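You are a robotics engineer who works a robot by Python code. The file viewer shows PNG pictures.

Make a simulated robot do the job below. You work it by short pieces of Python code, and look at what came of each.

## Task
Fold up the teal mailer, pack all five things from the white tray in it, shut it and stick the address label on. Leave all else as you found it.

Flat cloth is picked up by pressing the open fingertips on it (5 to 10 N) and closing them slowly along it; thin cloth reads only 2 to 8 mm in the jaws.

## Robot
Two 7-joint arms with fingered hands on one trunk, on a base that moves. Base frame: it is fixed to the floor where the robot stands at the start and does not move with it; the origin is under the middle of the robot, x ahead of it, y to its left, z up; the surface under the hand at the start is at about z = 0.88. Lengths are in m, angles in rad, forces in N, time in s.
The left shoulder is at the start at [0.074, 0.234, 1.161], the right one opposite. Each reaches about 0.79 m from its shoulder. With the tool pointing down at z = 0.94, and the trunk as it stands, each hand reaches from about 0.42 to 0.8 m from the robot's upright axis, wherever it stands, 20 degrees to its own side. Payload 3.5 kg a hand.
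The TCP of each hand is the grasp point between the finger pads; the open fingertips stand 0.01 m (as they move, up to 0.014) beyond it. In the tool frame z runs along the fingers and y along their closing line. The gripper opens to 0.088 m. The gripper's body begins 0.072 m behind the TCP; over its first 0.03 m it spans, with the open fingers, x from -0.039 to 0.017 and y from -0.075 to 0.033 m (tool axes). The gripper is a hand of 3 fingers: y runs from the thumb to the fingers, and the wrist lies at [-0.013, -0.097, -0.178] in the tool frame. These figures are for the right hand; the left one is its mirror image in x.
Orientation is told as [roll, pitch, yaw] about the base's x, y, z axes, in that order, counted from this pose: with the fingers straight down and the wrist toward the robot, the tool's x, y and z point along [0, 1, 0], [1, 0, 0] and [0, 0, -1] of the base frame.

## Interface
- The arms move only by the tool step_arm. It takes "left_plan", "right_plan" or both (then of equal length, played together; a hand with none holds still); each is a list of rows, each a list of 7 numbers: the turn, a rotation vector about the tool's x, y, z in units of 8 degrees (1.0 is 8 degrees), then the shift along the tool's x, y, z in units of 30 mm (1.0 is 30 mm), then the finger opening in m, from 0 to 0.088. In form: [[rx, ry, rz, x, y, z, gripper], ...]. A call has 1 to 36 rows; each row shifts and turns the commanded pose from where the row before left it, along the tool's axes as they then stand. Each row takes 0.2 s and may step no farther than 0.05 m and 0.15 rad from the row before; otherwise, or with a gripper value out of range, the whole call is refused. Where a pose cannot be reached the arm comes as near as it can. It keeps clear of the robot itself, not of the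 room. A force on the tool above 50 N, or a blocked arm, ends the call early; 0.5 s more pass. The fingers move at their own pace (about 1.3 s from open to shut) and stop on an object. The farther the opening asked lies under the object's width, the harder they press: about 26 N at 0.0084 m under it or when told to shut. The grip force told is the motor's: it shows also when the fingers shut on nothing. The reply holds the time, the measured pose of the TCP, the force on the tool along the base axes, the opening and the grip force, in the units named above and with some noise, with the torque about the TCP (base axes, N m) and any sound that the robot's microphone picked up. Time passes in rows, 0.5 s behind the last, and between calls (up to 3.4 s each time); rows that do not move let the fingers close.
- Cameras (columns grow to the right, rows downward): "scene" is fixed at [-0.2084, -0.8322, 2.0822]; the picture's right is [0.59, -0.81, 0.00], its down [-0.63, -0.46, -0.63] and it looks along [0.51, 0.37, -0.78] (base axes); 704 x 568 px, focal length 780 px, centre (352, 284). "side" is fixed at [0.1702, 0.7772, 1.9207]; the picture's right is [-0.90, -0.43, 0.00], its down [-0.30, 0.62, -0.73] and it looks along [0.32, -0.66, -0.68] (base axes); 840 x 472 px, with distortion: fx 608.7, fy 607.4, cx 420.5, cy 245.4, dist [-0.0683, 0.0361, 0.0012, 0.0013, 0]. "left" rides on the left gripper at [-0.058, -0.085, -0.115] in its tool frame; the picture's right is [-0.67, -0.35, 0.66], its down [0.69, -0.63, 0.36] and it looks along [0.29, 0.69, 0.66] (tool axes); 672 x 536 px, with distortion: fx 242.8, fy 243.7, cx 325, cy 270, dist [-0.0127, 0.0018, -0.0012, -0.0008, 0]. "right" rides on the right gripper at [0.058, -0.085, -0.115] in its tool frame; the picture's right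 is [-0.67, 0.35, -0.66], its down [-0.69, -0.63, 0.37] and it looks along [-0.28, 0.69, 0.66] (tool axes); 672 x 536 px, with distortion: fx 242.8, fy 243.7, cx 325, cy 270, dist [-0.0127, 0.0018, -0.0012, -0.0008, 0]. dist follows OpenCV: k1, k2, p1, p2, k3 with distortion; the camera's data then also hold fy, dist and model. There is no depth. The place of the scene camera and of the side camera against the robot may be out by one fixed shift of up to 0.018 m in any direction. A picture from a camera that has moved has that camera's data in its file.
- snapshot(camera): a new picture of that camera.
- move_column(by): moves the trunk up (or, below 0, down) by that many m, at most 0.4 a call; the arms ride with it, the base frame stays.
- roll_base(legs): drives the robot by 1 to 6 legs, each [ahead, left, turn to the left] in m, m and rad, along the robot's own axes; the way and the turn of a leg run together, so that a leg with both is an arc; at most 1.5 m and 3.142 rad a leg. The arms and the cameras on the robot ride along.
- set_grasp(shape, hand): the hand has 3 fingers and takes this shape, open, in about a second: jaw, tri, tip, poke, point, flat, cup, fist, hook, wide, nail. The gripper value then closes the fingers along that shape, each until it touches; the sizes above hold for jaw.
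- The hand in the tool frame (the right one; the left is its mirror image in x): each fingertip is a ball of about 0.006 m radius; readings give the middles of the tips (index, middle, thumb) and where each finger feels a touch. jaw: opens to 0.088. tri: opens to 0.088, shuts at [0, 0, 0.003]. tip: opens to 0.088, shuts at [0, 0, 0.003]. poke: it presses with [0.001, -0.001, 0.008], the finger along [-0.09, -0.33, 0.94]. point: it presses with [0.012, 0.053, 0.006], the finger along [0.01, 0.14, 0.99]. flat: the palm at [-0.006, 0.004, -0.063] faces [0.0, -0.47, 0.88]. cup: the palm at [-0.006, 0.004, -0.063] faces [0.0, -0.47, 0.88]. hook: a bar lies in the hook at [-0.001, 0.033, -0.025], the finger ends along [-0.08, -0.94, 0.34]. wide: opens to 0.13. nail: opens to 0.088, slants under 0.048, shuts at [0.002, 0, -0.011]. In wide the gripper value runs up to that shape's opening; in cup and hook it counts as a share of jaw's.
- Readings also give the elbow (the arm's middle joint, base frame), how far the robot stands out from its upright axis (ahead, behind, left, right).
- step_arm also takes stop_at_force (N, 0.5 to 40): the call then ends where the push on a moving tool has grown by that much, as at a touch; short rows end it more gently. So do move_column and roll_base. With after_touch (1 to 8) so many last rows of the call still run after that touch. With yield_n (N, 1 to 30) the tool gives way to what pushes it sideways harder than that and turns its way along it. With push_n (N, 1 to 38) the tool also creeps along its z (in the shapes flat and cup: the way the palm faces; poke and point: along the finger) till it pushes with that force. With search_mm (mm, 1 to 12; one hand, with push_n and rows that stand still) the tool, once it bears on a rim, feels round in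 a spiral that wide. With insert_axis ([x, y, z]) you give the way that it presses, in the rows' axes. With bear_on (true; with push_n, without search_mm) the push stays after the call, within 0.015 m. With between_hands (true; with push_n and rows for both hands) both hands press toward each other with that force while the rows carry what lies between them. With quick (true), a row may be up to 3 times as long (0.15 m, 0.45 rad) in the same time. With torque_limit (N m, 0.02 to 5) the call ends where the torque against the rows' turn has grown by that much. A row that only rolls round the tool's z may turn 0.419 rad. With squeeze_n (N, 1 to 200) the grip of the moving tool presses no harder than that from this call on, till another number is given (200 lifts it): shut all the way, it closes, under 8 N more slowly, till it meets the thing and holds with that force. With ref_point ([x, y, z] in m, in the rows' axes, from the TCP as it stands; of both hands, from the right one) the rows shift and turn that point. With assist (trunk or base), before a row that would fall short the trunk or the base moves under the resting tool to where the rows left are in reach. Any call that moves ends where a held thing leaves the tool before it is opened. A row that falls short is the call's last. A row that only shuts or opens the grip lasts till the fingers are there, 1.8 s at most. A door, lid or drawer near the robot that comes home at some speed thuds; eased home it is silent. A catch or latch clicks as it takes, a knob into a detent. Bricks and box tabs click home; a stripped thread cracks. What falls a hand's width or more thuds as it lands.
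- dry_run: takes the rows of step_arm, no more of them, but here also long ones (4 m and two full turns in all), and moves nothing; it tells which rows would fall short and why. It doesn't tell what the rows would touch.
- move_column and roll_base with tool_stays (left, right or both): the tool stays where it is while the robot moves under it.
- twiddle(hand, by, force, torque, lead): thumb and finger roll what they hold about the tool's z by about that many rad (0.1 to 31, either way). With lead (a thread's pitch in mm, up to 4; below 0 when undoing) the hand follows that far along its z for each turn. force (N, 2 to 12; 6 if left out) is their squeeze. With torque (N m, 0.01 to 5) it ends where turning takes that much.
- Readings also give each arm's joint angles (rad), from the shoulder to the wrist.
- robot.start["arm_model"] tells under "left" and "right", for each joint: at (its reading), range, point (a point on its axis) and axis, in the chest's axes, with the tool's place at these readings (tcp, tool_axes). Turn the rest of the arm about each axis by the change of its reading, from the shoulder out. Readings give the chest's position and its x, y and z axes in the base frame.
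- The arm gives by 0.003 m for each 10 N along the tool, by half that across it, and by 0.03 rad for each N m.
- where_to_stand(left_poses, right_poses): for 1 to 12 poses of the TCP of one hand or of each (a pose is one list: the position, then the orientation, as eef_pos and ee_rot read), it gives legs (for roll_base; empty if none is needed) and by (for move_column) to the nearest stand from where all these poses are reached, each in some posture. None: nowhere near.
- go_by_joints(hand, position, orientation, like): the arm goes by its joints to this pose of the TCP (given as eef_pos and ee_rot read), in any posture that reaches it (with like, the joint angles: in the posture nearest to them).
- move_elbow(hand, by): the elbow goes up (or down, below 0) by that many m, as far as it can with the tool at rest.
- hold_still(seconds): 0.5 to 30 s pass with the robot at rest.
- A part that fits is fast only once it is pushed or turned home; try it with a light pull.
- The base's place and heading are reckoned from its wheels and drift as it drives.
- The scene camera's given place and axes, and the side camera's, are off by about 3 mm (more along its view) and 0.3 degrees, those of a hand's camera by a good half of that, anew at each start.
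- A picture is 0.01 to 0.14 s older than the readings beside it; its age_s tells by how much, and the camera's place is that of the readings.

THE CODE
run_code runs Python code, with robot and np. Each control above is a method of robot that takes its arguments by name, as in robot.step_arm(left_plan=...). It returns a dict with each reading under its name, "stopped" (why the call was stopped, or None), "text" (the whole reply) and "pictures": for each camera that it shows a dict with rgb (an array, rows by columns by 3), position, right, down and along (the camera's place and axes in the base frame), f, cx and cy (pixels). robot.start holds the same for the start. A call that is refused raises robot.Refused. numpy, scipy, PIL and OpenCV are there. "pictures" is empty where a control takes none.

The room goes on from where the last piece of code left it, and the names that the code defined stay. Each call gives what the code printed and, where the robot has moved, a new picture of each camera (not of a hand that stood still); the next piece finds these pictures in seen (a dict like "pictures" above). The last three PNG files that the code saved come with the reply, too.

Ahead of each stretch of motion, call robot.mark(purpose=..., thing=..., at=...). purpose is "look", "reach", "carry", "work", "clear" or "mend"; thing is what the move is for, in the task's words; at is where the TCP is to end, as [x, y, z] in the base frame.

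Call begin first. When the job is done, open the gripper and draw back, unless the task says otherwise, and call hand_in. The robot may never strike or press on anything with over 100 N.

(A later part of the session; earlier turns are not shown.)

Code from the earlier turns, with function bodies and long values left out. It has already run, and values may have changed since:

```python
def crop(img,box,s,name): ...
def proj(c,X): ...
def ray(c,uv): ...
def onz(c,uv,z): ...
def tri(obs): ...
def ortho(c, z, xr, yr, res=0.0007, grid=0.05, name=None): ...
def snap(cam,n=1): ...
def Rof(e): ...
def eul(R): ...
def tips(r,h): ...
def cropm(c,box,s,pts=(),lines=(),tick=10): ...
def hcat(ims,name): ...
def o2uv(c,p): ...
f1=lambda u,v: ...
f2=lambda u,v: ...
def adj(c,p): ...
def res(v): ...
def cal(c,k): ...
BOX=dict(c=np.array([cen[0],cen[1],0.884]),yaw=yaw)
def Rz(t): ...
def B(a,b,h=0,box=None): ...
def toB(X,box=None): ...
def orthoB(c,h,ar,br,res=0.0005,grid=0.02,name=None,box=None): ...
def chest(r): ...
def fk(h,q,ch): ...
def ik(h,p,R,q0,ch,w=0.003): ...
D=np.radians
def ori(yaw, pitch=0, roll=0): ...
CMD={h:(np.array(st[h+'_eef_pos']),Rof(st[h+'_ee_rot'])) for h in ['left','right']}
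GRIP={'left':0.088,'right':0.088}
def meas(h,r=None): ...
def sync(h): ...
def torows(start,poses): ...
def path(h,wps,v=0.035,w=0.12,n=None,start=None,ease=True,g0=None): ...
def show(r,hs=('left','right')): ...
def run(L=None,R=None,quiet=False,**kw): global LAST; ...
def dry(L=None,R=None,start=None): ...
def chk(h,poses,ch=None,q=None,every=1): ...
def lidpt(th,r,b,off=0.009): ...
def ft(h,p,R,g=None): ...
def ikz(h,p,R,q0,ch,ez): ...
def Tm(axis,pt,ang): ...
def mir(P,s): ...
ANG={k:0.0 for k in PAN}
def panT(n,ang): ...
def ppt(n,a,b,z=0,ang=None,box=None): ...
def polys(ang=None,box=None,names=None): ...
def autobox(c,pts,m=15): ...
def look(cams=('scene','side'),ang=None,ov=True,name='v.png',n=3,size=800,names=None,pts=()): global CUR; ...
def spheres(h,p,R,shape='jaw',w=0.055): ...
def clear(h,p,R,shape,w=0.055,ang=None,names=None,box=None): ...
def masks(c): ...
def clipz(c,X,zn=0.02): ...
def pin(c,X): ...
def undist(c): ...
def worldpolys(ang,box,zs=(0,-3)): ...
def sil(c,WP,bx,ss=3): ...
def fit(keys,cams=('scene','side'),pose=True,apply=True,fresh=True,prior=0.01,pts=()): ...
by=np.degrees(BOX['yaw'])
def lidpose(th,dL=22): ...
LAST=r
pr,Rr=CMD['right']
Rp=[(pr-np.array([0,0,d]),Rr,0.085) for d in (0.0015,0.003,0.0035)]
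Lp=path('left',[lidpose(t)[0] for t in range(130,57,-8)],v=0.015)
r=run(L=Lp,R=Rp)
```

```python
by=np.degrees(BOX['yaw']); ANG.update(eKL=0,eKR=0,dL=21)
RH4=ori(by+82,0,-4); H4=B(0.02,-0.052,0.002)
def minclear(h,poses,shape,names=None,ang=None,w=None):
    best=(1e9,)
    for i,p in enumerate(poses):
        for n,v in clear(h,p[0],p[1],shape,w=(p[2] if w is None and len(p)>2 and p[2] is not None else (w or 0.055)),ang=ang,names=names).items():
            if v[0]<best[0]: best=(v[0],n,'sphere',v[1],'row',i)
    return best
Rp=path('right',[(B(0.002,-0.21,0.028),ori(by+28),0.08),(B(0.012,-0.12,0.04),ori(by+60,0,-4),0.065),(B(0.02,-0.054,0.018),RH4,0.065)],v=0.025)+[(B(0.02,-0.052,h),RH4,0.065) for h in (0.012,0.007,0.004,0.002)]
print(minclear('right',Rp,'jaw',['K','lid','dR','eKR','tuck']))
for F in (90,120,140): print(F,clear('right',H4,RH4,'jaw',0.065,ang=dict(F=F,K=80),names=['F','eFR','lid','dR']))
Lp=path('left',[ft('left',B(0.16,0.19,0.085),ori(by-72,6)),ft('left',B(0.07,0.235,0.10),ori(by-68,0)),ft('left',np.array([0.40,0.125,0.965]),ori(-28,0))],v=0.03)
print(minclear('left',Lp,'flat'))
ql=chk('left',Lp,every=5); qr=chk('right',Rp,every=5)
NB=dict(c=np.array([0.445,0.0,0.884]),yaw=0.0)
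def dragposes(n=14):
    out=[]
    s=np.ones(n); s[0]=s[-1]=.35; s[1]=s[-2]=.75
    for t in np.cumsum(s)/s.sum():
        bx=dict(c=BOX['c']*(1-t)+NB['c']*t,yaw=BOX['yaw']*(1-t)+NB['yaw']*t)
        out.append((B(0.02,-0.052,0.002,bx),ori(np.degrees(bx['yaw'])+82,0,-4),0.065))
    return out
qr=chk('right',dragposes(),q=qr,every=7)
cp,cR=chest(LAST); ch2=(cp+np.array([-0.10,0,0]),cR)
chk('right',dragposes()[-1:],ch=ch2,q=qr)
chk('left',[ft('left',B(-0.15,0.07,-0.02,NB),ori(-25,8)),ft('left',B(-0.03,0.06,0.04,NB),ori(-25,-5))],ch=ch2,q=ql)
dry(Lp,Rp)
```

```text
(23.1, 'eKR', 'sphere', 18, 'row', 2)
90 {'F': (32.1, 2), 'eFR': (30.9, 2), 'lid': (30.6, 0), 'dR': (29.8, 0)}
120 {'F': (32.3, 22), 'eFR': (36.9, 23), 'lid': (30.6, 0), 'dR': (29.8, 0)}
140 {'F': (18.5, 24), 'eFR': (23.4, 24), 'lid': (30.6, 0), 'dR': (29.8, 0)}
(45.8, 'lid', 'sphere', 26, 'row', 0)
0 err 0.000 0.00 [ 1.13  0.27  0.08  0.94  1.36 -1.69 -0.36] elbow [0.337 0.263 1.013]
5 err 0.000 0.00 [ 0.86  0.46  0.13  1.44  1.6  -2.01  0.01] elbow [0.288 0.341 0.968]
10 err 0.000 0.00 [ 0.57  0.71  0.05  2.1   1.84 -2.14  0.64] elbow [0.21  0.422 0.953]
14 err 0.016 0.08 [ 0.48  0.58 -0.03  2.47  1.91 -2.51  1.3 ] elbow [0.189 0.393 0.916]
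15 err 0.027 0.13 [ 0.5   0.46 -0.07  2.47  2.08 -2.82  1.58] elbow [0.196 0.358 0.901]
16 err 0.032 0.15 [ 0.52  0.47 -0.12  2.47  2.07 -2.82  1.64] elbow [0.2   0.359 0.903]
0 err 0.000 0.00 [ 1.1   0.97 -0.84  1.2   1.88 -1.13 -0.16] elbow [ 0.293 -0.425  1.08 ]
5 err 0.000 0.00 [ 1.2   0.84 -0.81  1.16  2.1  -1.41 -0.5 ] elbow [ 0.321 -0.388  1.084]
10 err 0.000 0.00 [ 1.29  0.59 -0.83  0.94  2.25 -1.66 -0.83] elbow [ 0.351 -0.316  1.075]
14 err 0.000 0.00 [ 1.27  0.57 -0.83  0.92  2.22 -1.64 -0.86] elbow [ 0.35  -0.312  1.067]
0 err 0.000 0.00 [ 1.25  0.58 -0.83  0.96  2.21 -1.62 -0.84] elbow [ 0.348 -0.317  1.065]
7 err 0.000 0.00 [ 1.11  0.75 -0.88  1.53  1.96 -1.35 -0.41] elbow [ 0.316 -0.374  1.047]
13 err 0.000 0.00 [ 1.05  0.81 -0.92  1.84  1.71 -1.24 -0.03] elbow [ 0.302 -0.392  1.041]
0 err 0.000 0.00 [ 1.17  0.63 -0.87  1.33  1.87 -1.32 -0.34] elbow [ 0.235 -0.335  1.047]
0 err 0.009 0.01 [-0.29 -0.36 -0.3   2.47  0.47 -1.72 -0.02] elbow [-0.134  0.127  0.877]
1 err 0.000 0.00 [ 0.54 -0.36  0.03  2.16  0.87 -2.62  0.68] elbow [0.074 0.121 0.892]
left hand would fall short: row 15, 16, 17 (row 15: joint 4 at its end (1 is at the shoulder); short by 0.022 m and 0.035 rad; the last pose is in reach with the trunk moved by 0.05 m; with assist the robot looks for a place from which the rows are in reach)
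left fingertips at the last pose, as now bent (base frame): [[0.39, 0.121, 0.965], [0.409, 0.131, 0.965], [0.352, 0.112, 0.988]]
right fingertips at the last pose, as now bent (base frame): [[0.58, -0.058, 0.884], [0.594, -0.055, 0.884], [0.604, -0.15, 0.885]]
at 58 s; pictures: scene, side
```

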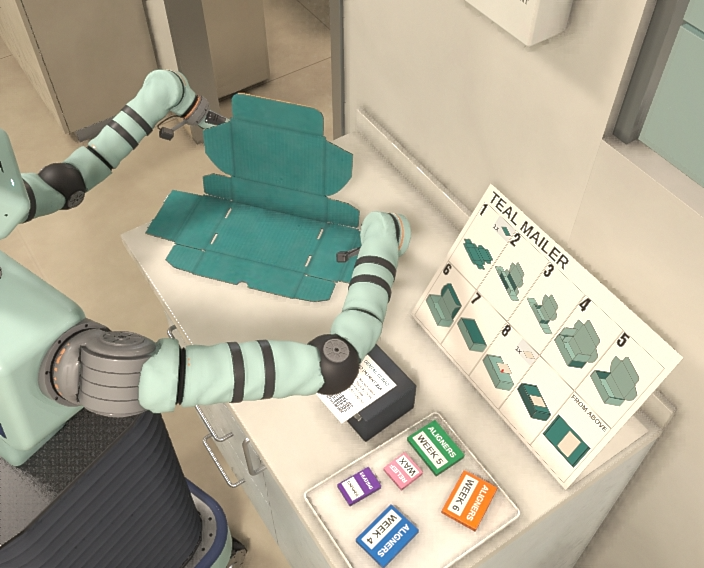

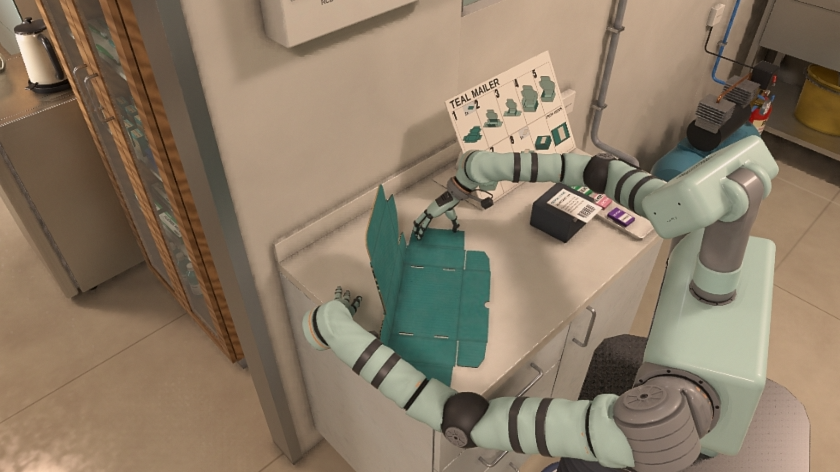

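```python
qL=np.array([0.8,0.6,-0.2,1.6,1.5,-1.8,0.4]); qR=np.array([1.1,0.7,-0.85,1.5,1.8,-1.3,-0.3])
tests={'Fstart-30':('left',ft('left',B(-0.15,0.07,-0.02,NB),ori(-30,5))),'Fstart-45':('left',ft('left',B(-0.15,0.07,-0.02,NB),ori(-45,5))),
'Fend':('left',ft('left',B(-0.03,0.06,0.04,NB),ori(-30,-5))),
'earK':('left',ft('left',B(0.095,0.15,0.035,NB),ori(-85,-10))),
'sideL':('left',(B(0,0.29,0.0,NB),ori(-90,20))),
'pinchL':('left',(B(0,0.105,0.035,NB),ori(-90,0))),
'hold':('right',dragposes()[-1]),
'earKR':('right',ft('right',B(0.095,-0.15,0.035,NB),ori(85,-10)))}
for dx,dz in [(-0.10,0),(-0.10,0.08),(-0.15,0),(-0.15,0.06),(-0.18,0)]:
    print('---',dx,dz); c2=(cp+np.array([dx,0,dz]),cR)
    for n,(h,p) in tests.items():
        q,e,er=ikz(h,p[0],p[1],qL if h=='left' else qR,c2,1.03+dz); print('%-10s %.3f %.2f'%(n,e,er),q.round(2),fk(h,q,c2)[2][3].round(2))
```

```text
--- -0.1 0
Fstart-30  0.013 0.02 [-0.16 -0.34 -0.21  2.45  0.64 -1.95  0.05] [-0.1   0.14  0.87]
Fstart-45  0.003 0.01 [ 0.39  0.99 -0.72  2.45  0.95 -1.28  0.83] [0.05 0.48 0.97]
Fend       0.000 0.00 [ 0.96  0.86 -0.79  2.17  1.4  -1.75  1.31] [0.18 0.42 1.03]
earK       0.000 0.00 [ 1.28  0.33  0.29  0.67  1.35 -2.28 -0.62] [0.26 0.27 1.06]
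sideL      0.000 0.00 [ 0.89  0.87 -0.45  0.97  2.6  -1.88 -0.93] [0.17 0.43 1.03]
pinchL     0.000 0.00 [ 1.08  0.63 -0.58  1.36  2.04 -1.74 -0.33] [0.22 0.35 1.03]
hold       0.000 0.00 [ 1.12  0.58 -0.76  1.33  1.81 -1.41 -0.32] [ 0.23 -0.33  1.03]
earKR      0.000 0.00 [ 1.28  0.35  0.27  0.66  1.38 -2.27 -0.63] [ 0.26 -0.27  1.06]
--- -0.1 0.08
Fstart-30  0.000 0.00 [ 0.93  0.99 -1.64  2.34  0.32 -1.31  1.84] [0.15 0.45 1.11]
Fstart-45  0.000 0.00 [ 0.74  1.11 -1.36  2.28  0.41 -0.89  1.21] [0.11 0.48 1.11]
Fend       0.000 0.00 [ 0.96  0.9  -1.06  2.08  1.12 -1.42  1.26] [0.18 0.42 1.11]
earK       0.000 0.00 [ 1.25  0.33  0.24  0.46  1.2  -1.94 -0.93] [0.25 0.27 1.13]
sideL      0.000 0.00 [ 0.96  0.83 -0.82  0.71  2.78 -1.72 -1.29] [0.19 0.41 1.11]
pinchL     0.000 0.00 [ 1.08  0.67 -0.87  1.26  2.05 -1.41 -0.6 ] [0.22 0.36 1.11]
hold       0.000 0.00 [ 1.14  0.59 -1.04  1.2   1.87 -1.09 -0.55] [ 0.23 -0.33  1.11]
earKR      0.000 0.00 [ 1.25  0.35  0.16  0.44  1.26 -1.91 -0.94] [ 0.25 -0.27  1.14]
--- -0.15 0
Fstart-30  0.000 0.00 [ 0.82  1.04 -1.15  2.41  0.75 -1.39  1.5 ] [0.09 0.46 1.03]
Fstart-45  0.000 0.00 [ 0.69  1.11 -0.95  2.32  0.94 -1.08  0.91] [0.06 0.48 1.03]
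Fend       0.000 0.00 [ 1.    0.8  -0.77  1.97  1.4  -1.69  1.14] [0.15 0.4  1.03]
earK       0.016 0.08 [ 1.56  0.5  -1.15  0.2   2.42 -1.67 -1.03] [0.22 0.27 1.14]
sideL      0.001 0.00 [ 1.21  0.54  0.43  0.33  1.81 -2.31 -0.98] [0.19 0.34 1.07]
pinchL     0.000 0.00 [ 1.16  0.4  -0.32  1.01  1.89 -1.96 -0.44] [0.19 0.29 1.03]
hold       0.000 0.00 [ 1.18  0.38 -0.54  0.97  1.74 -1.56 -0.49] [ 0.19 -0.27  1.03]
earKR      0.016 0.08 [ 1.57  0.51 -1.3   0.2   2.57 -1.65 -1.06] [ 0.22 -0.27  1.14]
--- -0.15 0.06
Fstart-30  0.000 0.00 [ 0.89  1.01 -1.41  2.27  0.49 -1.21  1.6 ] [0.1  0.45 1.09]
Fstart-45  0.000 0.00 [ 0.76  1.09 -1.2   2.19  0.67 -0.87  0.99] [0.07 0.47 1.09]
Fend       0.000 0.00 [ 0.99  0.83 -0.96  1.92  1.23 -1.43  1.1 ] [0.14 0.41 1.09]
earK       0.020 0.10 [ 1.47  0.47 -1.23  0.2   2.45 -1.52 -1.14] [0.22 0.27 1.16]
sideL      0.008 0.04 [ 1.19  0.62 -0.64  0.2   2.63 -1.95 -1.32] [0.19 0.34 1.12]
pinchL     0.000 0.00 [ 1.15  0.47 -0.6   0.92  1.97 -1.67 -0.66] [0.19 0.3  1.09]
hold       0.000 0.00 [ 1.19  0.4  -0.78  0.85  1.85 -1.31 -0.69] [ 0.19 -0.27  1.09]
earKR      0.020 0.10 [ 1.48  0.48 -1.34  0.2   2.56 -1.51 -1.16] [ 0.22 -0.26  1.17]
--- -0.18 0
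Fstart-30  0.000 0.00 [ 0.84  1.02 -1.11  2.31  0.8  -1.32  1.4 ] [0.06 0.46 1.03]
Fstart-45  0.000 0.00 [ 0.74  1.07 -0.94  2.21  1.01 -1.04  0.82] [0.04 0.47 1.03]
Fend       0.000 0.00 [ 1.03  0.75 -0.75  1.84  1.4  -1.66  1.04] [0.12 0.39 1.03]
earK       0.031 0.15 [ 1.57  0.5  -1.26  0.2   2.48 -1.56 -1.09] [0.19 0.27 1.14]
sideL      0.013 0.07 [ 1.3   0.66 -0.72  0.2   2.72 -1.97 -1.22] [0.17 0.34 1.09]
pinchL     0.000 0.00 [ 1.29  0.17  0.21  0.71  1.45 -2.15 -0.6 ] [0.17 0.22 1.05]
hold       0.000 0.00 [ 1.27  0.13  0.05  0.66  1.3  -1.75 -0.69] [ 0.17 -0.2   1.04]
earKR      0.031 0.16 [ 1.57  0.51 -1.36  0.2   2.58 -1.54 -1.11] [ 0.19 -0.26  1.14]
at 58 s; pictures: none, as the robot has not moved
```

```python
Lp=path('left',[ft('left',B(0.16,0.19,0.085),ori(by-72,6)),ft('left',B(0.07,0.235,0.10),ori(by-70,0)),ft('left',np.array([0.43,0.13,0.965]),ori(-45,0))],v=0.03)
print(minclear('left',Lp,'flat')); r=dry(Lp,Rp)
if 'every row' in r['text']:
    robot.mark(purpose='reach',thing='teal mailer: base, to slide it to the counter edge',at=[float(x) for x in H4])
    r=run(L=Lp,R=Rp); print(r['left_elbow'],r['right_elbow'])
    fit(['K','lid'],cams=('scene','side','left'))
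```

```text
(45.8, 'lid', 'sphere', 26, 'row', 0)
every row is in reach
left fingertips at the last pose, as now bent (base frame): [[0.419, 0.129, 0.965], [0.44, 0.133, 0.965], [0.38, 0.132, 0.988]]
right fingertips at the last pose, as now bent (base frame): [[0.58, -0.058, 0.884], [0.594, -0.055, 0.884], [0.604, -0.15, 0.885]]
t 64.1 stopped: None
left pos [0.3695 0.1901 0.9488] box [-0.0965  0.3014  0.0648] err [-0.0011  0.0007 -0.0007] rot err 0.012 F [0.4, -0.2, -0.3] w 0.0 gf 0.0
right pos [ 0.5932 -0.1048  0.8924] box [ 0.0183 -0.0505  0.0084] err [-0.0021  0.0008  0.0064] rot err 0.009 F [-1.9, -2.1, 15.1] w 0.0658 gf 0.1
  | right_touch: [[0.0077, 0.0414, 0.0089], -, [0.0031, -0.0433, 0.009]]
  | left joints allow a turn about the tool's z of: [2.094, -0.175]
  | right joints allow a turn about the tool's z of: [3.491, -0.349]
[0.1701, 0.4193, 0.928] [0.3493, -0.3184, 1.0659]
box [ 0.5624 -0.0636  0.884 ] 19.54 {'K': (np.float64(82.6), np.float64(1.0)), 'lid': (np.float64(-1.0), np.float64(1.3))}
at 64 s; pictures: scene, right, left, side
```

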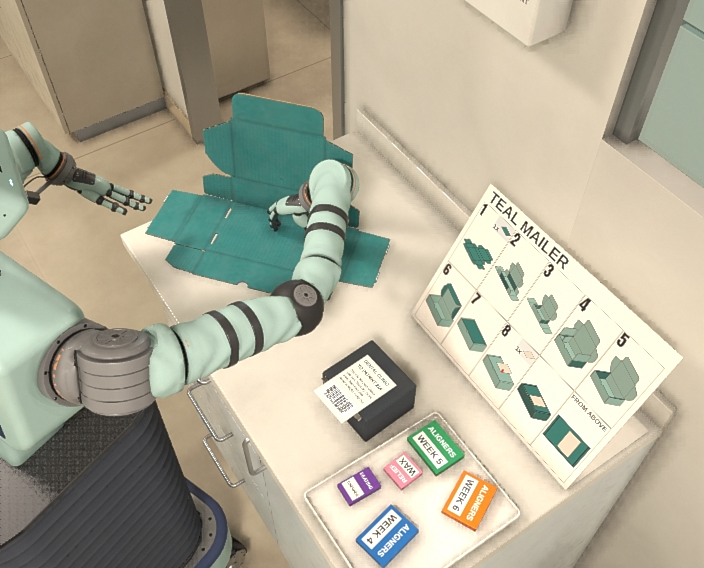

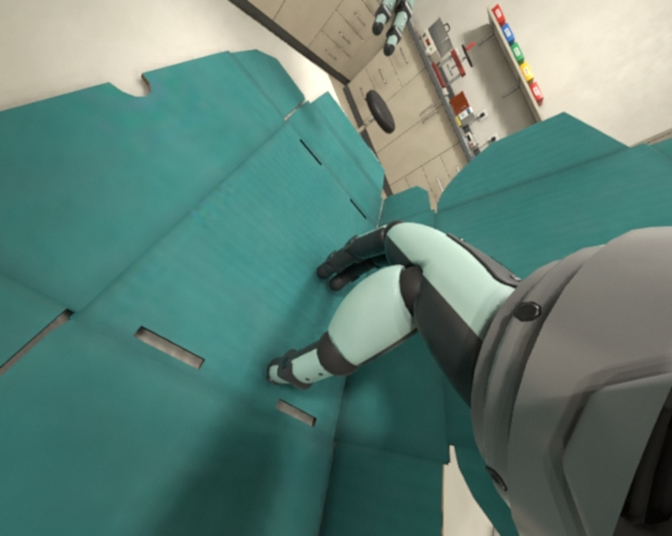

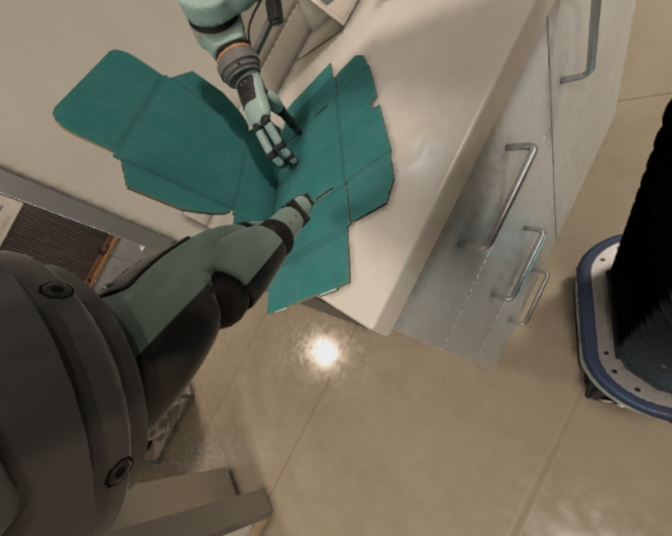

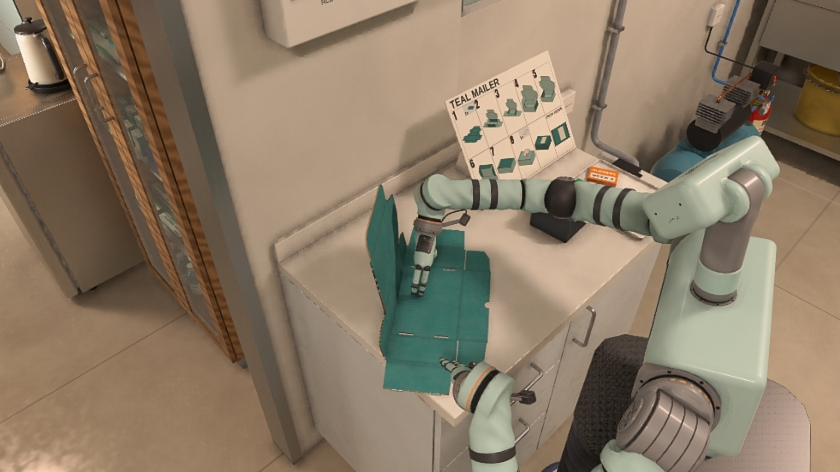

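```python
def carrybox(h,NB,n=14,dz=0.0,g=None):
    p,R=CMD[h]; pl=toB(p); Rl=Rz(BOX['yaw']).T@R; out=[]
    s=np.ones(n); s[0]=s[-1]=.35; s[1]=s[-2]=.75
    for i,t in enumerate(np.cumsum(s)/s.sum()):
        bx=dict(c=BOX['c']*(1-t)+NB['c']*t,yaw=BOX['yaw']*(1-t)+NB['yaw']*t)
        out.append((B(*pl,bx)+np.array([0,0,dz]),Rz(bx['yaw'])@Rl,GRIP[h] if g is None else g))
    return out
Rp=carrybox('right',NB,n=14,dz=0.0015)
robot.mark(purpose='carry',thing='teal mailer: slide to the counter edge',at=[float(x) for x in Rp[-1][0]])
r=run(R=Rp); print(r['right_elbow'])
BOX.update(c=NB['c']+np.array([0.004,0,0]),yaw=D(3))
fit(['K','lid'],cams=('scene','side','left')); look()
```

```text
t 67.3 stopped: None
left pos [0.3724 0.1891 0.948 ] box [-0.0946  0.3017  0.064 ] err [ 0.0018 -0.0003 -0.0015] rot err 0.012 F [-0.1, 0.6, -0.5] w 0.0 gf 0.0
right pos [ 0.4609 -0.0495  0.8915] box [-0.091   0.0472  0.0075] err [-0.001   0.0011  0.004 ] rot err 0.008 F [4.8, -1.9, 13.4] w 0.0631 gf 0.1
  | right_touch: [[0.0087, 0.0415, 0.0093], [-0.0063, 0.0389, 0.0095], [0.0023, -0.0442, 0.0088]]
  | right joints allow a turn about the tool's z of: [1.745, -4.189]
[0.3043, -0.398, 1.0463]
box [ 0.5591 -0.0639  0.884 ] 19.46 {'K': (np.float64(77.1), np.float64(0.8)), 'lid': (np.float64(4.7), np.float64(1.0))}
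at 67 s; pictures: scene, right, side, v.png
```

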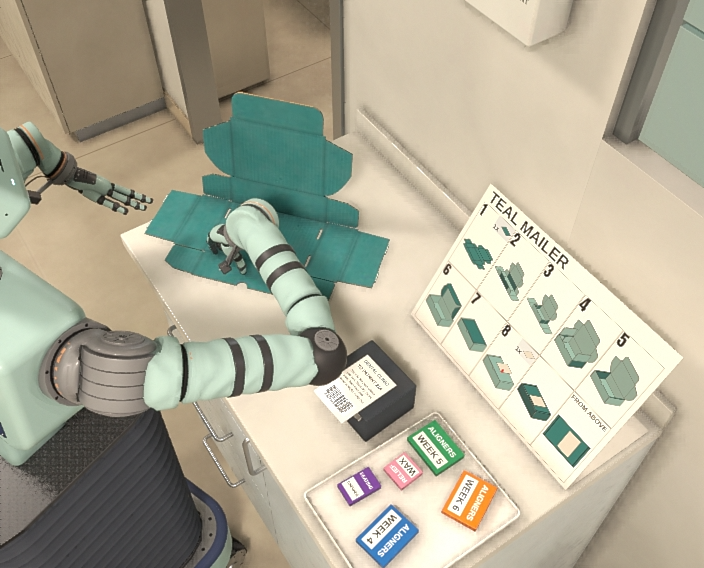

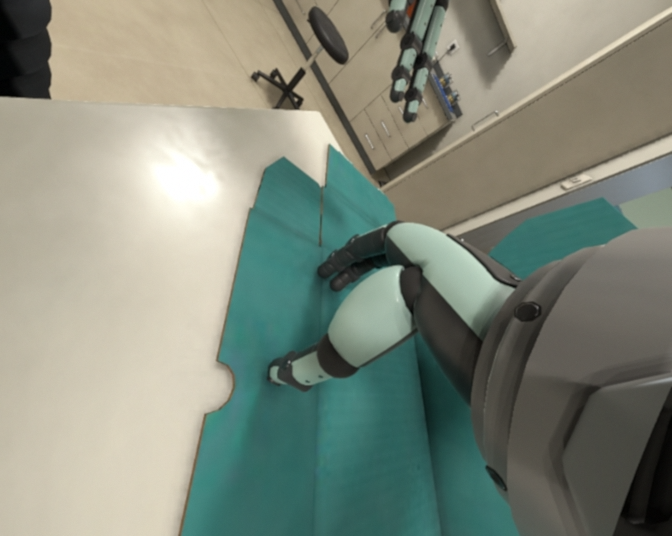

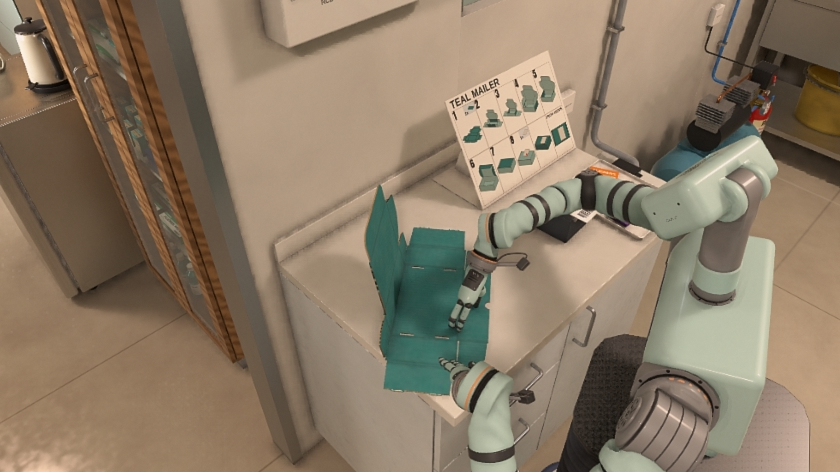

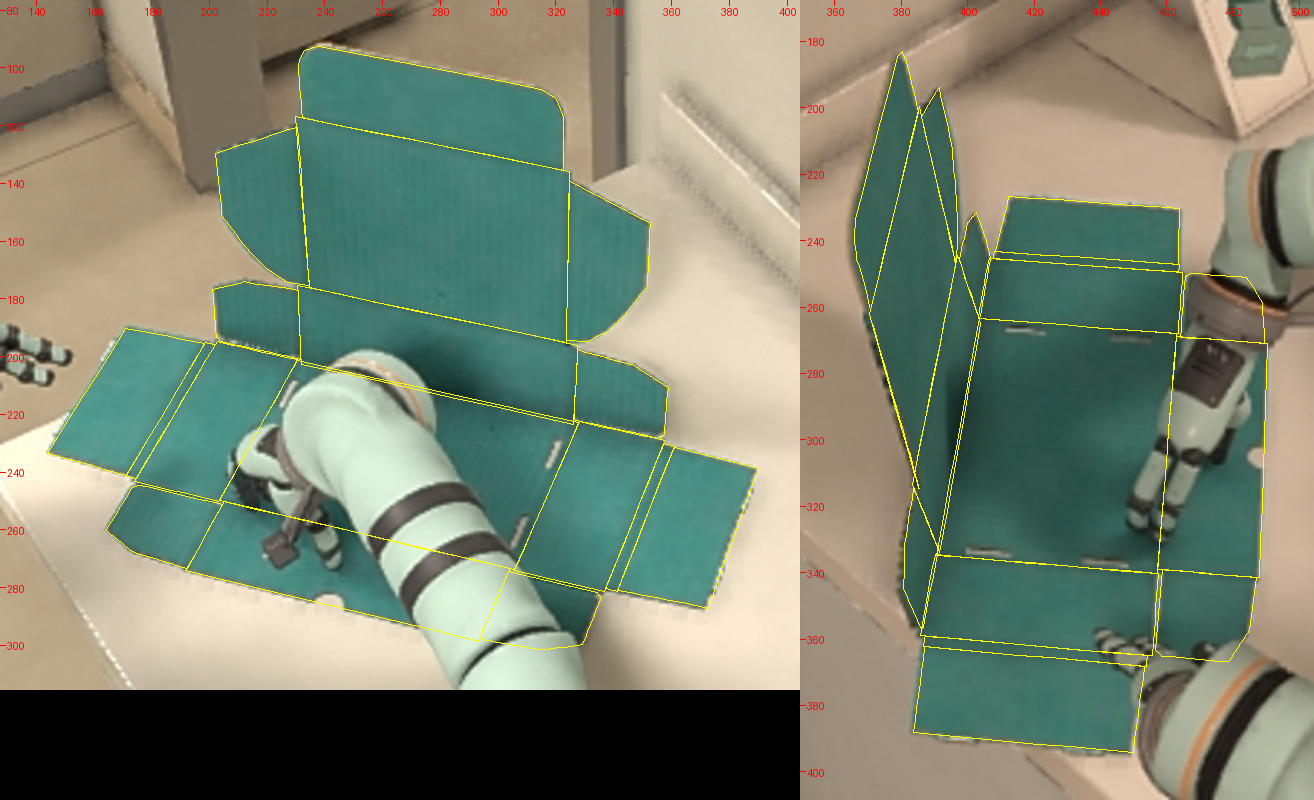

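```python
by=np.degrees(BOX['yaw']); ANG.update(K=80,lid=2)
RP=ori(by+8,-12,0); tipR=np.array([0.005,0.026,0.0032])
def jt(p,R,tip,g): return (np.array(p)-R@tip,R,g)
Rp=path('right',[(B(-0.085,0.035,0.035),ori(by+58,0,-3),0.06),(B(0.0,-0.15,0.055),ori(by+25,-6,0),0.045),jt(B(0.078,-0.218,0.028),RP,tipR,0.04),jt(B(0.08,-0.22,0.008),RP,tipR,0.04)],v=0.03)+[jt(B(0.08,-0.22,h),RP,tipR,0.04) for h in (0.005,0.0035)]
LP=ori(by-85,-25)
Lp=path('left',[ft('left',B(0.04,0.235,0.065),ori(by-78,-15)),ft('left',B(0.087,0.225,0.025),LP),ft('left',B(0.087,0.222,-0.010),LP)],v=0.02)
print(minclear('right',Rp,'jaw',['K','lid','dR','eKR']),clear('right',*Rp[-1][:2],'jaw',0.04,names=['iR','oR']))
print(minclear('left',Lp,'flat'),clear('left',*Lp[-1][:2],'flat',names=['iL','eKL','dL']))
qr=chk('right',Rp,every=6); ql=chk('left',Lp,every=6); print(fk('right',qr,chest(LAST))[2][5])
dry(Lp,Rp)
```

```text
(15.2, 'eKR', 'sphere', 10, 'row', 10) {'iR': (7.1, 12), 'oR': (40.9, 12)}
(5.0, 'iL', 'sphere', 10, 'row', 12) {'iL': (5.0, 10), 'eKL': (46.1, 11), 'dL': (110.2, 0)}
0 err 0.000 0.00 [ 1.09  0.84 -0.94  1.87  1.71 -1.23  0.04] elbow [ 0.306 -0.397  1.054]
6 err 0.000 0.00 [ 1.18  0.98 -0.9   1.61  1.82 -1.3   0.21] elbow [ 0.302 -0.422  1.099]
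12 err 0.000 0.00 [ 1.4   0.68 -0.95  0.64  1.81 -1.36  0.08] elbow [ 0.356 -0.329  1.115]
15 err 0.000 0.00 [ 1.39  0.65 -0.95  0.6   1.79 -1.32  0.04] elbow [ 0.357 -0.324  1.108]
0 err 0.000 0.00 [ 0.44  0.69 -0.03  2.42  1.82 -2.19  0.87] elbow [0.177 0.421 0.931]
6 err 0.000 0.00 [ 0.78  0.76 -0.16  1.85  2.06 -2.36  0.58] elbow [0.258 0.415 0.992]
12 err 0.000 0.00 [ 0.89  0.57 -0.23  1.46  1.82 -2.42  0.27] elbow [0.292 0.359 0.984]
[ 0.6427 -0.2985  1.0901]
every row is in reach
left fingertips at the last pose, as now bent (base frame): [[0.556, 0.176, 0.876], [0.577, 0.174, 0.871], [0.526, 0.182, 0.91]]
right fingertips at the last pose, as now bent (base frame): [[0.718, -0.239, 0.885], [0.724, -0.253, 0.885], [0.654, -0.279, 0.902]]
at 67 s; pictures: scene, side
```

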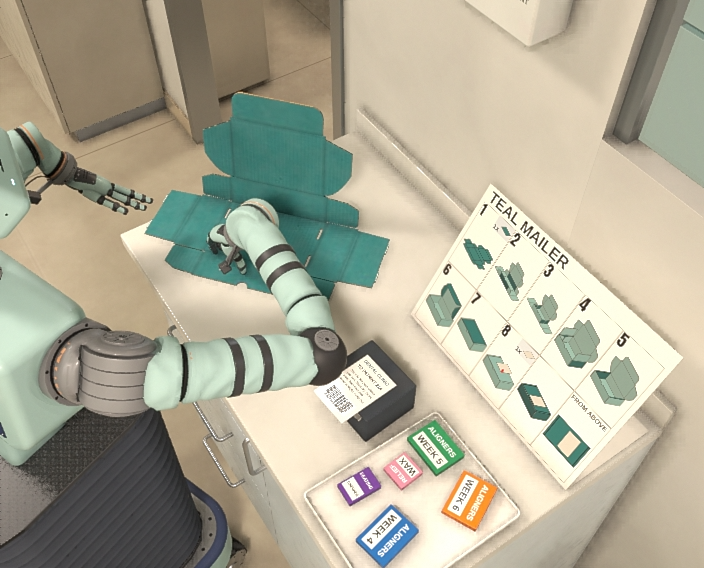

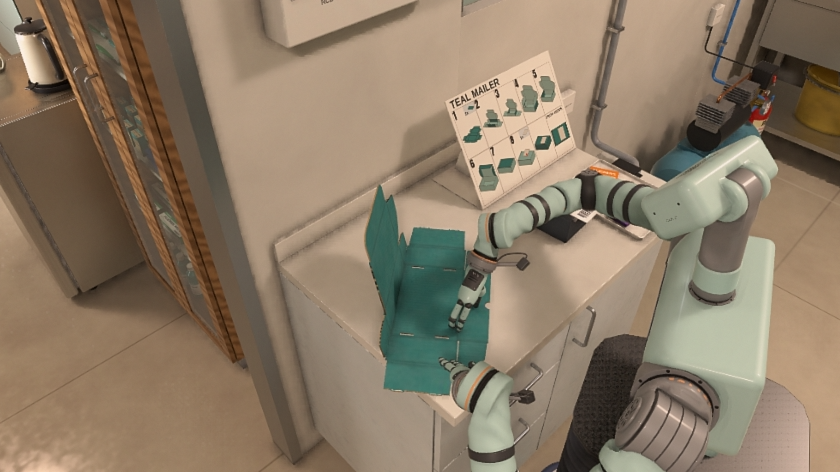

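```python
robot.mark(purpose='mend',thing='teal mailer: back edges, to push it after my fingers slid on it',at=[float(x) for x in Rp[-1][0]])
r=run(L=Lp,R=Rp); print(toB(tips(r,'right')),toB(tips(r,'left')))
fit(['K','lid'],cams=('scene','side','left','right'))
```

```text
t 71.6 stopped: None
left pos [0.5328 0.2511 0.894 ] box [0.0801 0.3058 0.01  ] err [-0.0001  0.0015 -0.0015] rot err 0.007 F [1.3, -0.1, -0.1] w 0.0 gf 0.1
right pos [ 0.6875 -0.2608  0.8966] box [ 0.0554 -0.2284  0.0126] err [-0.0007 -0.0002  0.0006] rot err 0.005 F [-0.5, 1.4, -0.1] w 0.0403 gf 0.0
  | left joints allow a turn about the tool's z of: [1.222, -3.142]
  | right joints allow a turn about the tool's z of: [1.396, -0.175]
[[ 0.079  -0.22    0.0048]
 [ 0.0812 -0.2328  0.0045]
 [ 0.0304 -0.2321  0.0158]] [[ 0.0775  0.2279 -0.0083]
 [ 0.0969  0.2181 -0.0135]
 [ 0.0508  0.2433  0.0259]]
box [ 0.5587 -0.0634  0.884 ] 19.35 {'K': (np.float64(79.3), np.float64(0.6)), 'lid': (np.float64(2.0), np.float64(0.8))}
at 72 s; pictures: scene, right, left, side
```

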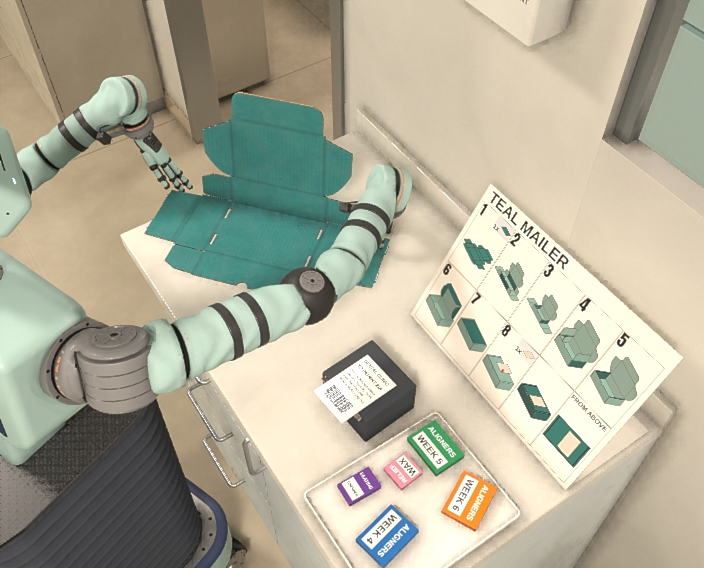

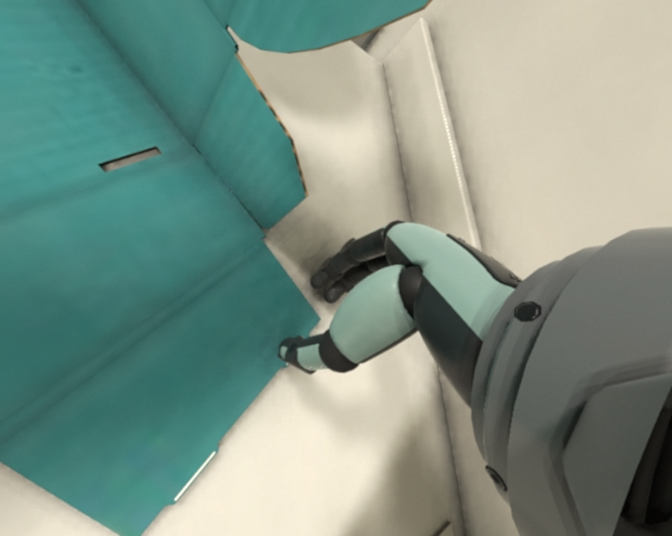

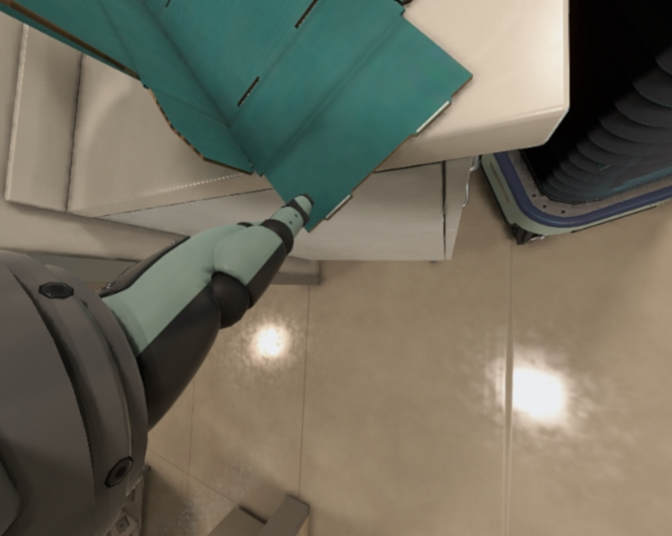

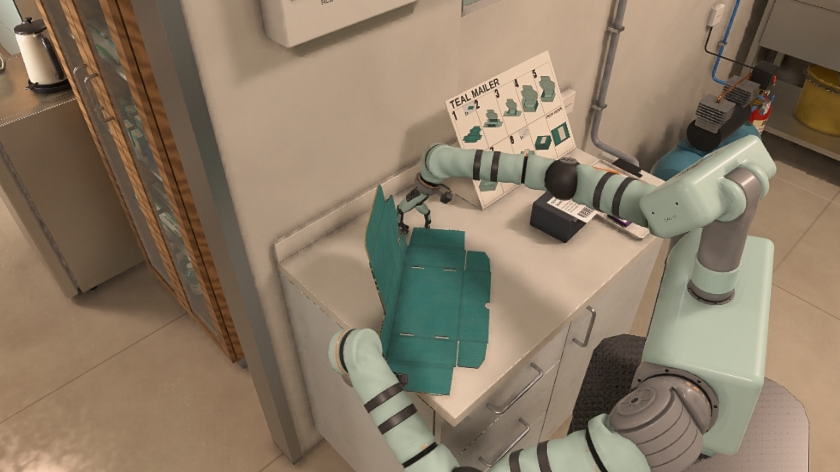

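```python
def rigid(h,icr,dth,n,shift=np.zeros(3)):
    p,R=CMD[h]; out=[]; s=np.ones(n); s[0]=s[-1]=.35; s[1]=s[-2]=.75
    for i,t in enumerate(np.cumsum(s)/s.sum()):
        Q=Rz(dth*t); out.append((icr+Q@(p+shift*min(1,(i+1)/2)-icr),Q@R,GRIP[h]))
    return out
icr=B(0,0.12); dth=-BOX['yaw']; av=Rz(BOX['yaw'])[:,0]
Rp=rigid('right',icr,dth,11,-0.006*av+np.array([0,0,-0.0012])); Lp=rigid('left',icr,dth,11,-0.004*av)
chk('right',Rp,every=5)
robot.mark(purpose='carry',thing='teal mailer: push it to the counter edge',at=[float(x) for x in Rp[-1][0]])
r=run(L=Lp,R=Rp); print(r['right_elbow'],r['left_elbow'])
BOX.update(c=icr+Rz(dth)@(BOX['c']-icr),yaw=0.0)
fit(['K','lid'],cams=('scene','side','left','right')); print(toB(tips(r,'right')),toB(tips(r,'left')))
```

```text
0 err 0.000 0.00 [ 1.35  0.71 -0.95  0.73  1.77 -1.33  0.12] elbow [ 0.351 -0.342  1.104]
5 err 0.000 0.00 [ 1.21  1.   -0.99  1.26  1.68 -1.3   0.58] elbow [ 0.304 -0.423  1.104]
10 err 0.000 0.00 [ 1.13  1.18 -1.01  1.58  1.6  -1.3   0.91] elbow [ 0.267 -0.463  1.117]
t 74.4 stopped: None
left pos [0.5943 0.2345 0.893 ] box [0.1323 0.2692 0.009 ] err [-0.0001  0.0008 -0.0025] rot err 0.014 F [-0.4, 0.5, 0.2] w 0.0 gf 0.0
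right pos [ 0.5674 -0.2996  0.8951] box [-0.0701 -0.2258  0.0111] err [-0.0023 -0.0005  0.0003] rot err 0.007 F [0.7, -0.7, 2.3] w 0.0402 gf 0.0
  | right_touch: [[0.0085, 0.0256, 0.0088], -, -]
  | left joints allow a turn about the tool's z of: [0.524, -3.316]
  | right joints allow a turn about the tool's z of: [2.094, -1.571]
[0.2631, -0.4675, 1.1199] [0.3334, 0.3099, 1.0219]
box [ 0.5195 -0.0632  0.884 ] 0.19 {'K': (np.float64(77.8), np.float64(0.6)), 'lid': (np.float64(0.2), np.float64(0.9))}
[[ 0.0699 -0.2292  0.0027]
 [ 0.0728 -0.2411  0.0033]
 [ 0.0208 -0.2401  0.0148]] [[ 0.073   0.2197 -0.0098]
 [ 0.0924  0.2099 -0.0151]
 [ 0.0464  0.2348  0.0246]]
at 74 s; pictures: scene, right, left, side
```

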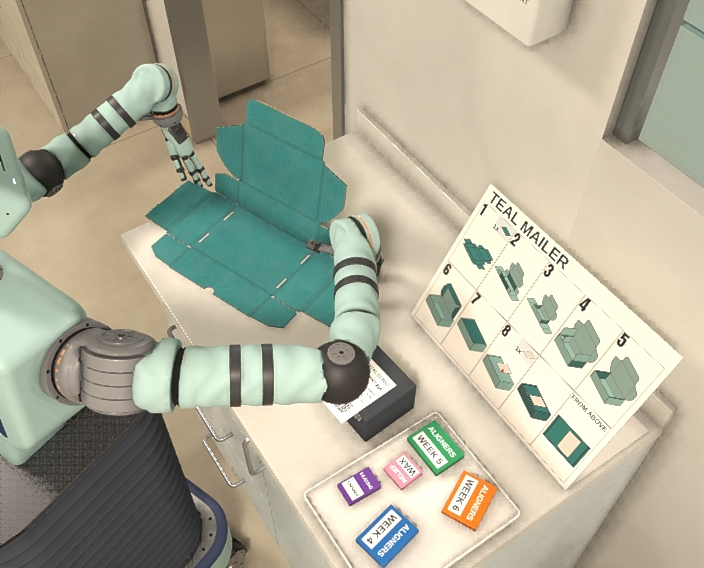

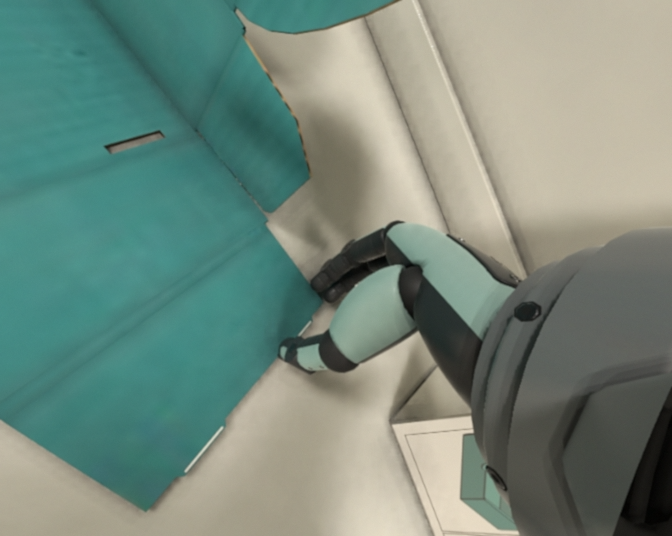

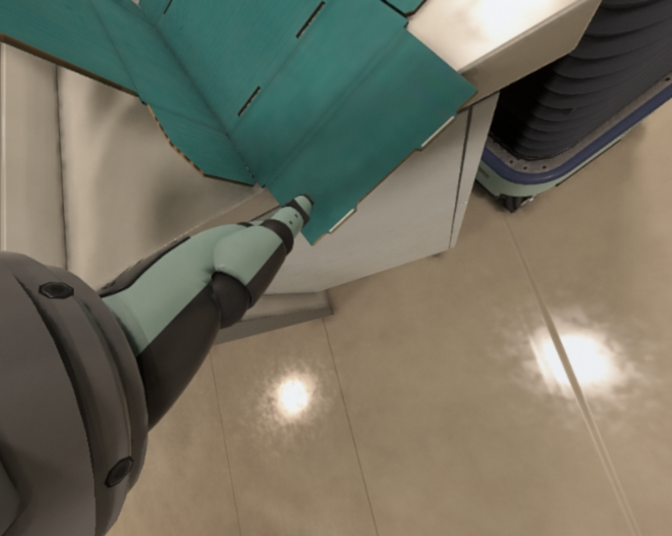

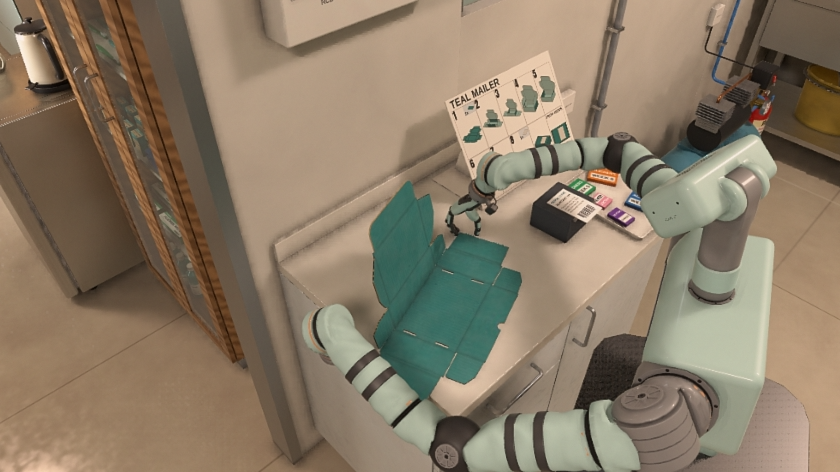

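```python
CORN=np.array([0.3874,0.181,0]); TW=Rz(D(-20))[:,0]; TU=-Rz(D(-20))[:,1]
def uw(p): d=np.array(p)-CORN; return np.array([d@TU,d@TW])
def basepose(r=None): return np.array((r or LAST)['robot x, y, heading'])
def twist(dx,dy,th):
    if abs(th)<1e-6: return [float(dx),float(dy),0.0]
    V=np.array([[np.sin(th),-(1-np.cos(th))],[1-np.cos(th),np.sin(th)]])/th
    a=np.linalg.solve(V,[dx,dy]); return [float(a[0]),float(a[1]),float(th)]
def roll(legs,carry=False,**kw):
    global LAST
    b0=basepose(); r=robot.roll_base(legs=legs,**kw); LAST=r; b1=basepose(); Q=Rz(b1[2]-b0[2])
    f=lambda p: np.r_[b1[:2],0]+Q@(p-np.r_[b0[:2],0])
    for h in CMD:
        if kw.get('tool_stays') not in (h,'both'): CMD[h]=(f(CMD[h][0]),Q@CMD[h][1])
    if carry: BOX.update(c=f(BOX['c']),yaw=BOX['yaw']+b1[2]-b0[2])
    print('base',b0,'->',b1); show(r); return r
def leg_for_box(c,yaw):
    b=basepose(); th=yaw-BOX['yaw']; rp=np.array(c)-Rz(th)@(BOX['c']-np.r_[b[:2],0]); d=Rz(b[2]).T@(rp-np.r_[b[:2],0]); return d[0],d[1],th,rp
dx,dy,th,rp=leg_for_box([0.4615,-0.0475,0.884],D(-20)); leg=twist(dx,dy,th); print(leg,rp)
robot.mark(purpose='carry',thing='teal mailer: push it to the counter edge',at=[float(x) for x in B(0.046,-0.234,0.011,dict(c=CORN+0.165*TU+0.062*TW+np.array([0,0,0.884]),yaw=D(-30)))])
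r=roll([leg],carry=True)
fit(['K'],cams=('left','right'));print(toB(tips(r,'right')),toB(tips(r,'left')),uw(BOX['c'])); fit(['K'],cams=('scene','side'),apply=False)
```

```text
[-0.037169479517201884, 0.18858391024647986, -0.3523832576199072] [-0.0045  0.1912  0.    ]
base [-0.0002 -0.      0.004 ] -> [-0.0034  0.1914 -0.348 ]
t 76.6 stopped: None
left pos [0.6331 0.2115 0.8943] box [0.0718 0.3013 0.0103] err [-0.0022  0.0057 -0.0012] rot err 0.016 F [-0.1, 0.0, 0.9] w 0.0 gf 0.1
right pos [ 0.4277 -0.28    0.8947] box [ 0.0467 -0.2308  0.0107] err [-0.0008  0.0059 -0.0001] rot err 0.004 F [0.6, 0.3, 3.4] w 0.0402 gf 0.0
  | right_touch: [[0.0054, 0.024, 0.0082], -, -]
box [ 0.4665 -0.0357  0.884 ] -19.31 {'K': (np.float64(74.8), np.float64(0.6))}
[[ 0.067  -0.2361  0.0023]
 [ 0.0699 -0.2481  0.0029]
 [ 0.0179 -0.2467  0.0144]] [[ 0.0721  0.2107 -0.0086]
 [ 0.0915  0.2007 -0.0139]
 [ 0.0457  0.226   0.0258]] [0.1766 0.1484]
box [ 0.4675 -0.0383  0.884 ] -19.67 {'K': (np.float64(75.9), np.float64(0.4))}
at 77 s; pictures: scene, right, left, side
```

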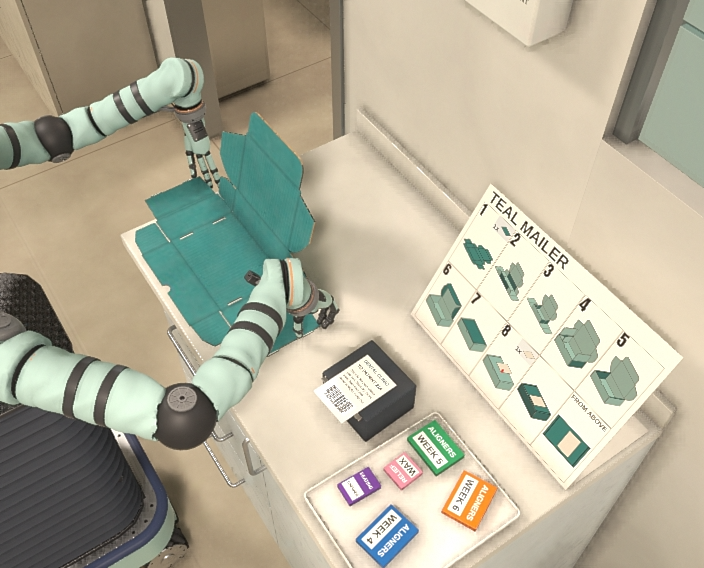

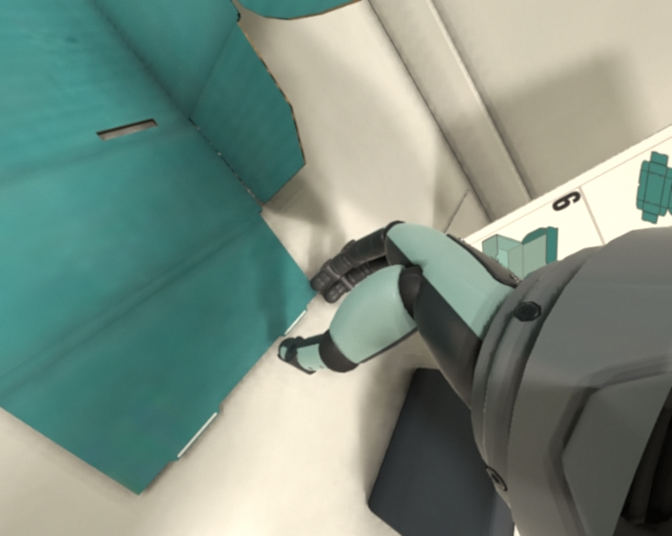

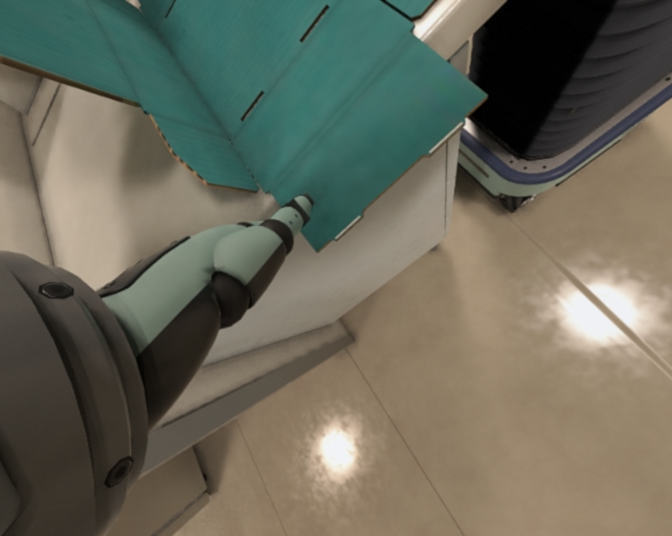

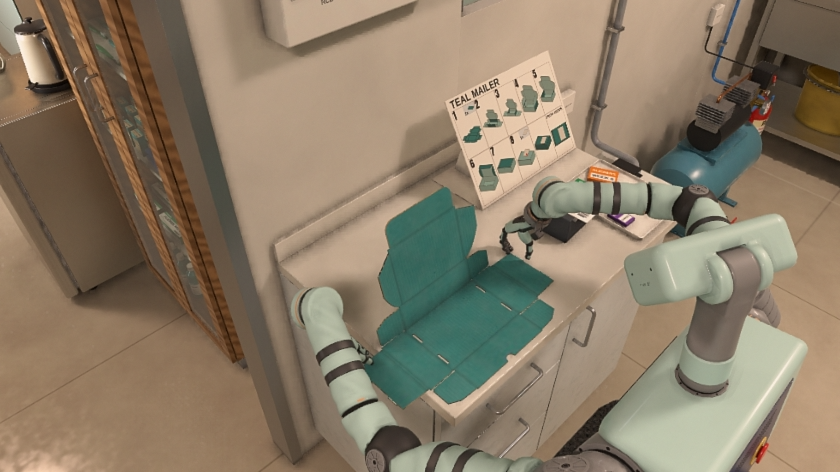

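```python
tgt=CORN+0.158*TU+0.062*TW+np.array([0,0,0.884])
dx,dy,th,rp=leg_for_box(tgt,D(-30)); leg=twist(dx,dy,th); print(leg,rp,tgt)
r=roll([leg],carry=True)
fit(['K'],cams=('left','right'));print(toB(tips(r,'right')),toB(tips(r,'left')),uw(BOX['c'])); fit(['K','lid'],cams=('scene','side'),apply=False)
```

```text
[-0.07798509406744857, 0.10741096059139205, -0.18655793485943145] [-0.028   0.3216  0.    ] [0.3916 0.0113 0.884 ]
base [-0.0034  0.1914 -0.348 ] -> [-0.0267  0.3281 -0.537 ]
t 81.6 stopped: None
left pos [0.6021 0.225  0.8948] box [0.077  0.2855 0.0108] err [-0.0012  0.0028 -0.0007] rot err 0.014 F [-0.4, 0.5, -0.3] w 0.0 gf 0.1
right pos [ 0.3079 -0.2202  0.8965] box [ 0.0461 -0.2472  0.0125] err [0.0001 0.0016 0.0017] rot err 0.008 F [0.9, -0.8, 3.9] w 0.0393 gf 0.0
  | right_touch: [[0.006, 0.0268, 0.0098], -, -]
box [0.3926 0.0138 0.884 ] -29.69 {'K': (np.float64(73.7), np.float64(0.7))}
[[ 0.0658 -0.238   0.0037]
 [ 0.068  -0.2501  0.0048]
 [ 0.016  -0.2484  0.0161]] [[ 0.0729  0.2091 -0.0072]
 [ 0.0928  0.1994 -0.0131]
 [ 0.0472  0.225   0.0265]] [0.1553 0.0621]
box [0.3954 0.0078 0.884 ] -29.88 {'K': (np.float64(75.8), np.float64(1.3)), 'lid': (np.float64(-1.3), np.float64(1.8))}
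at 82 s; pictures: scene, right, left, side
```

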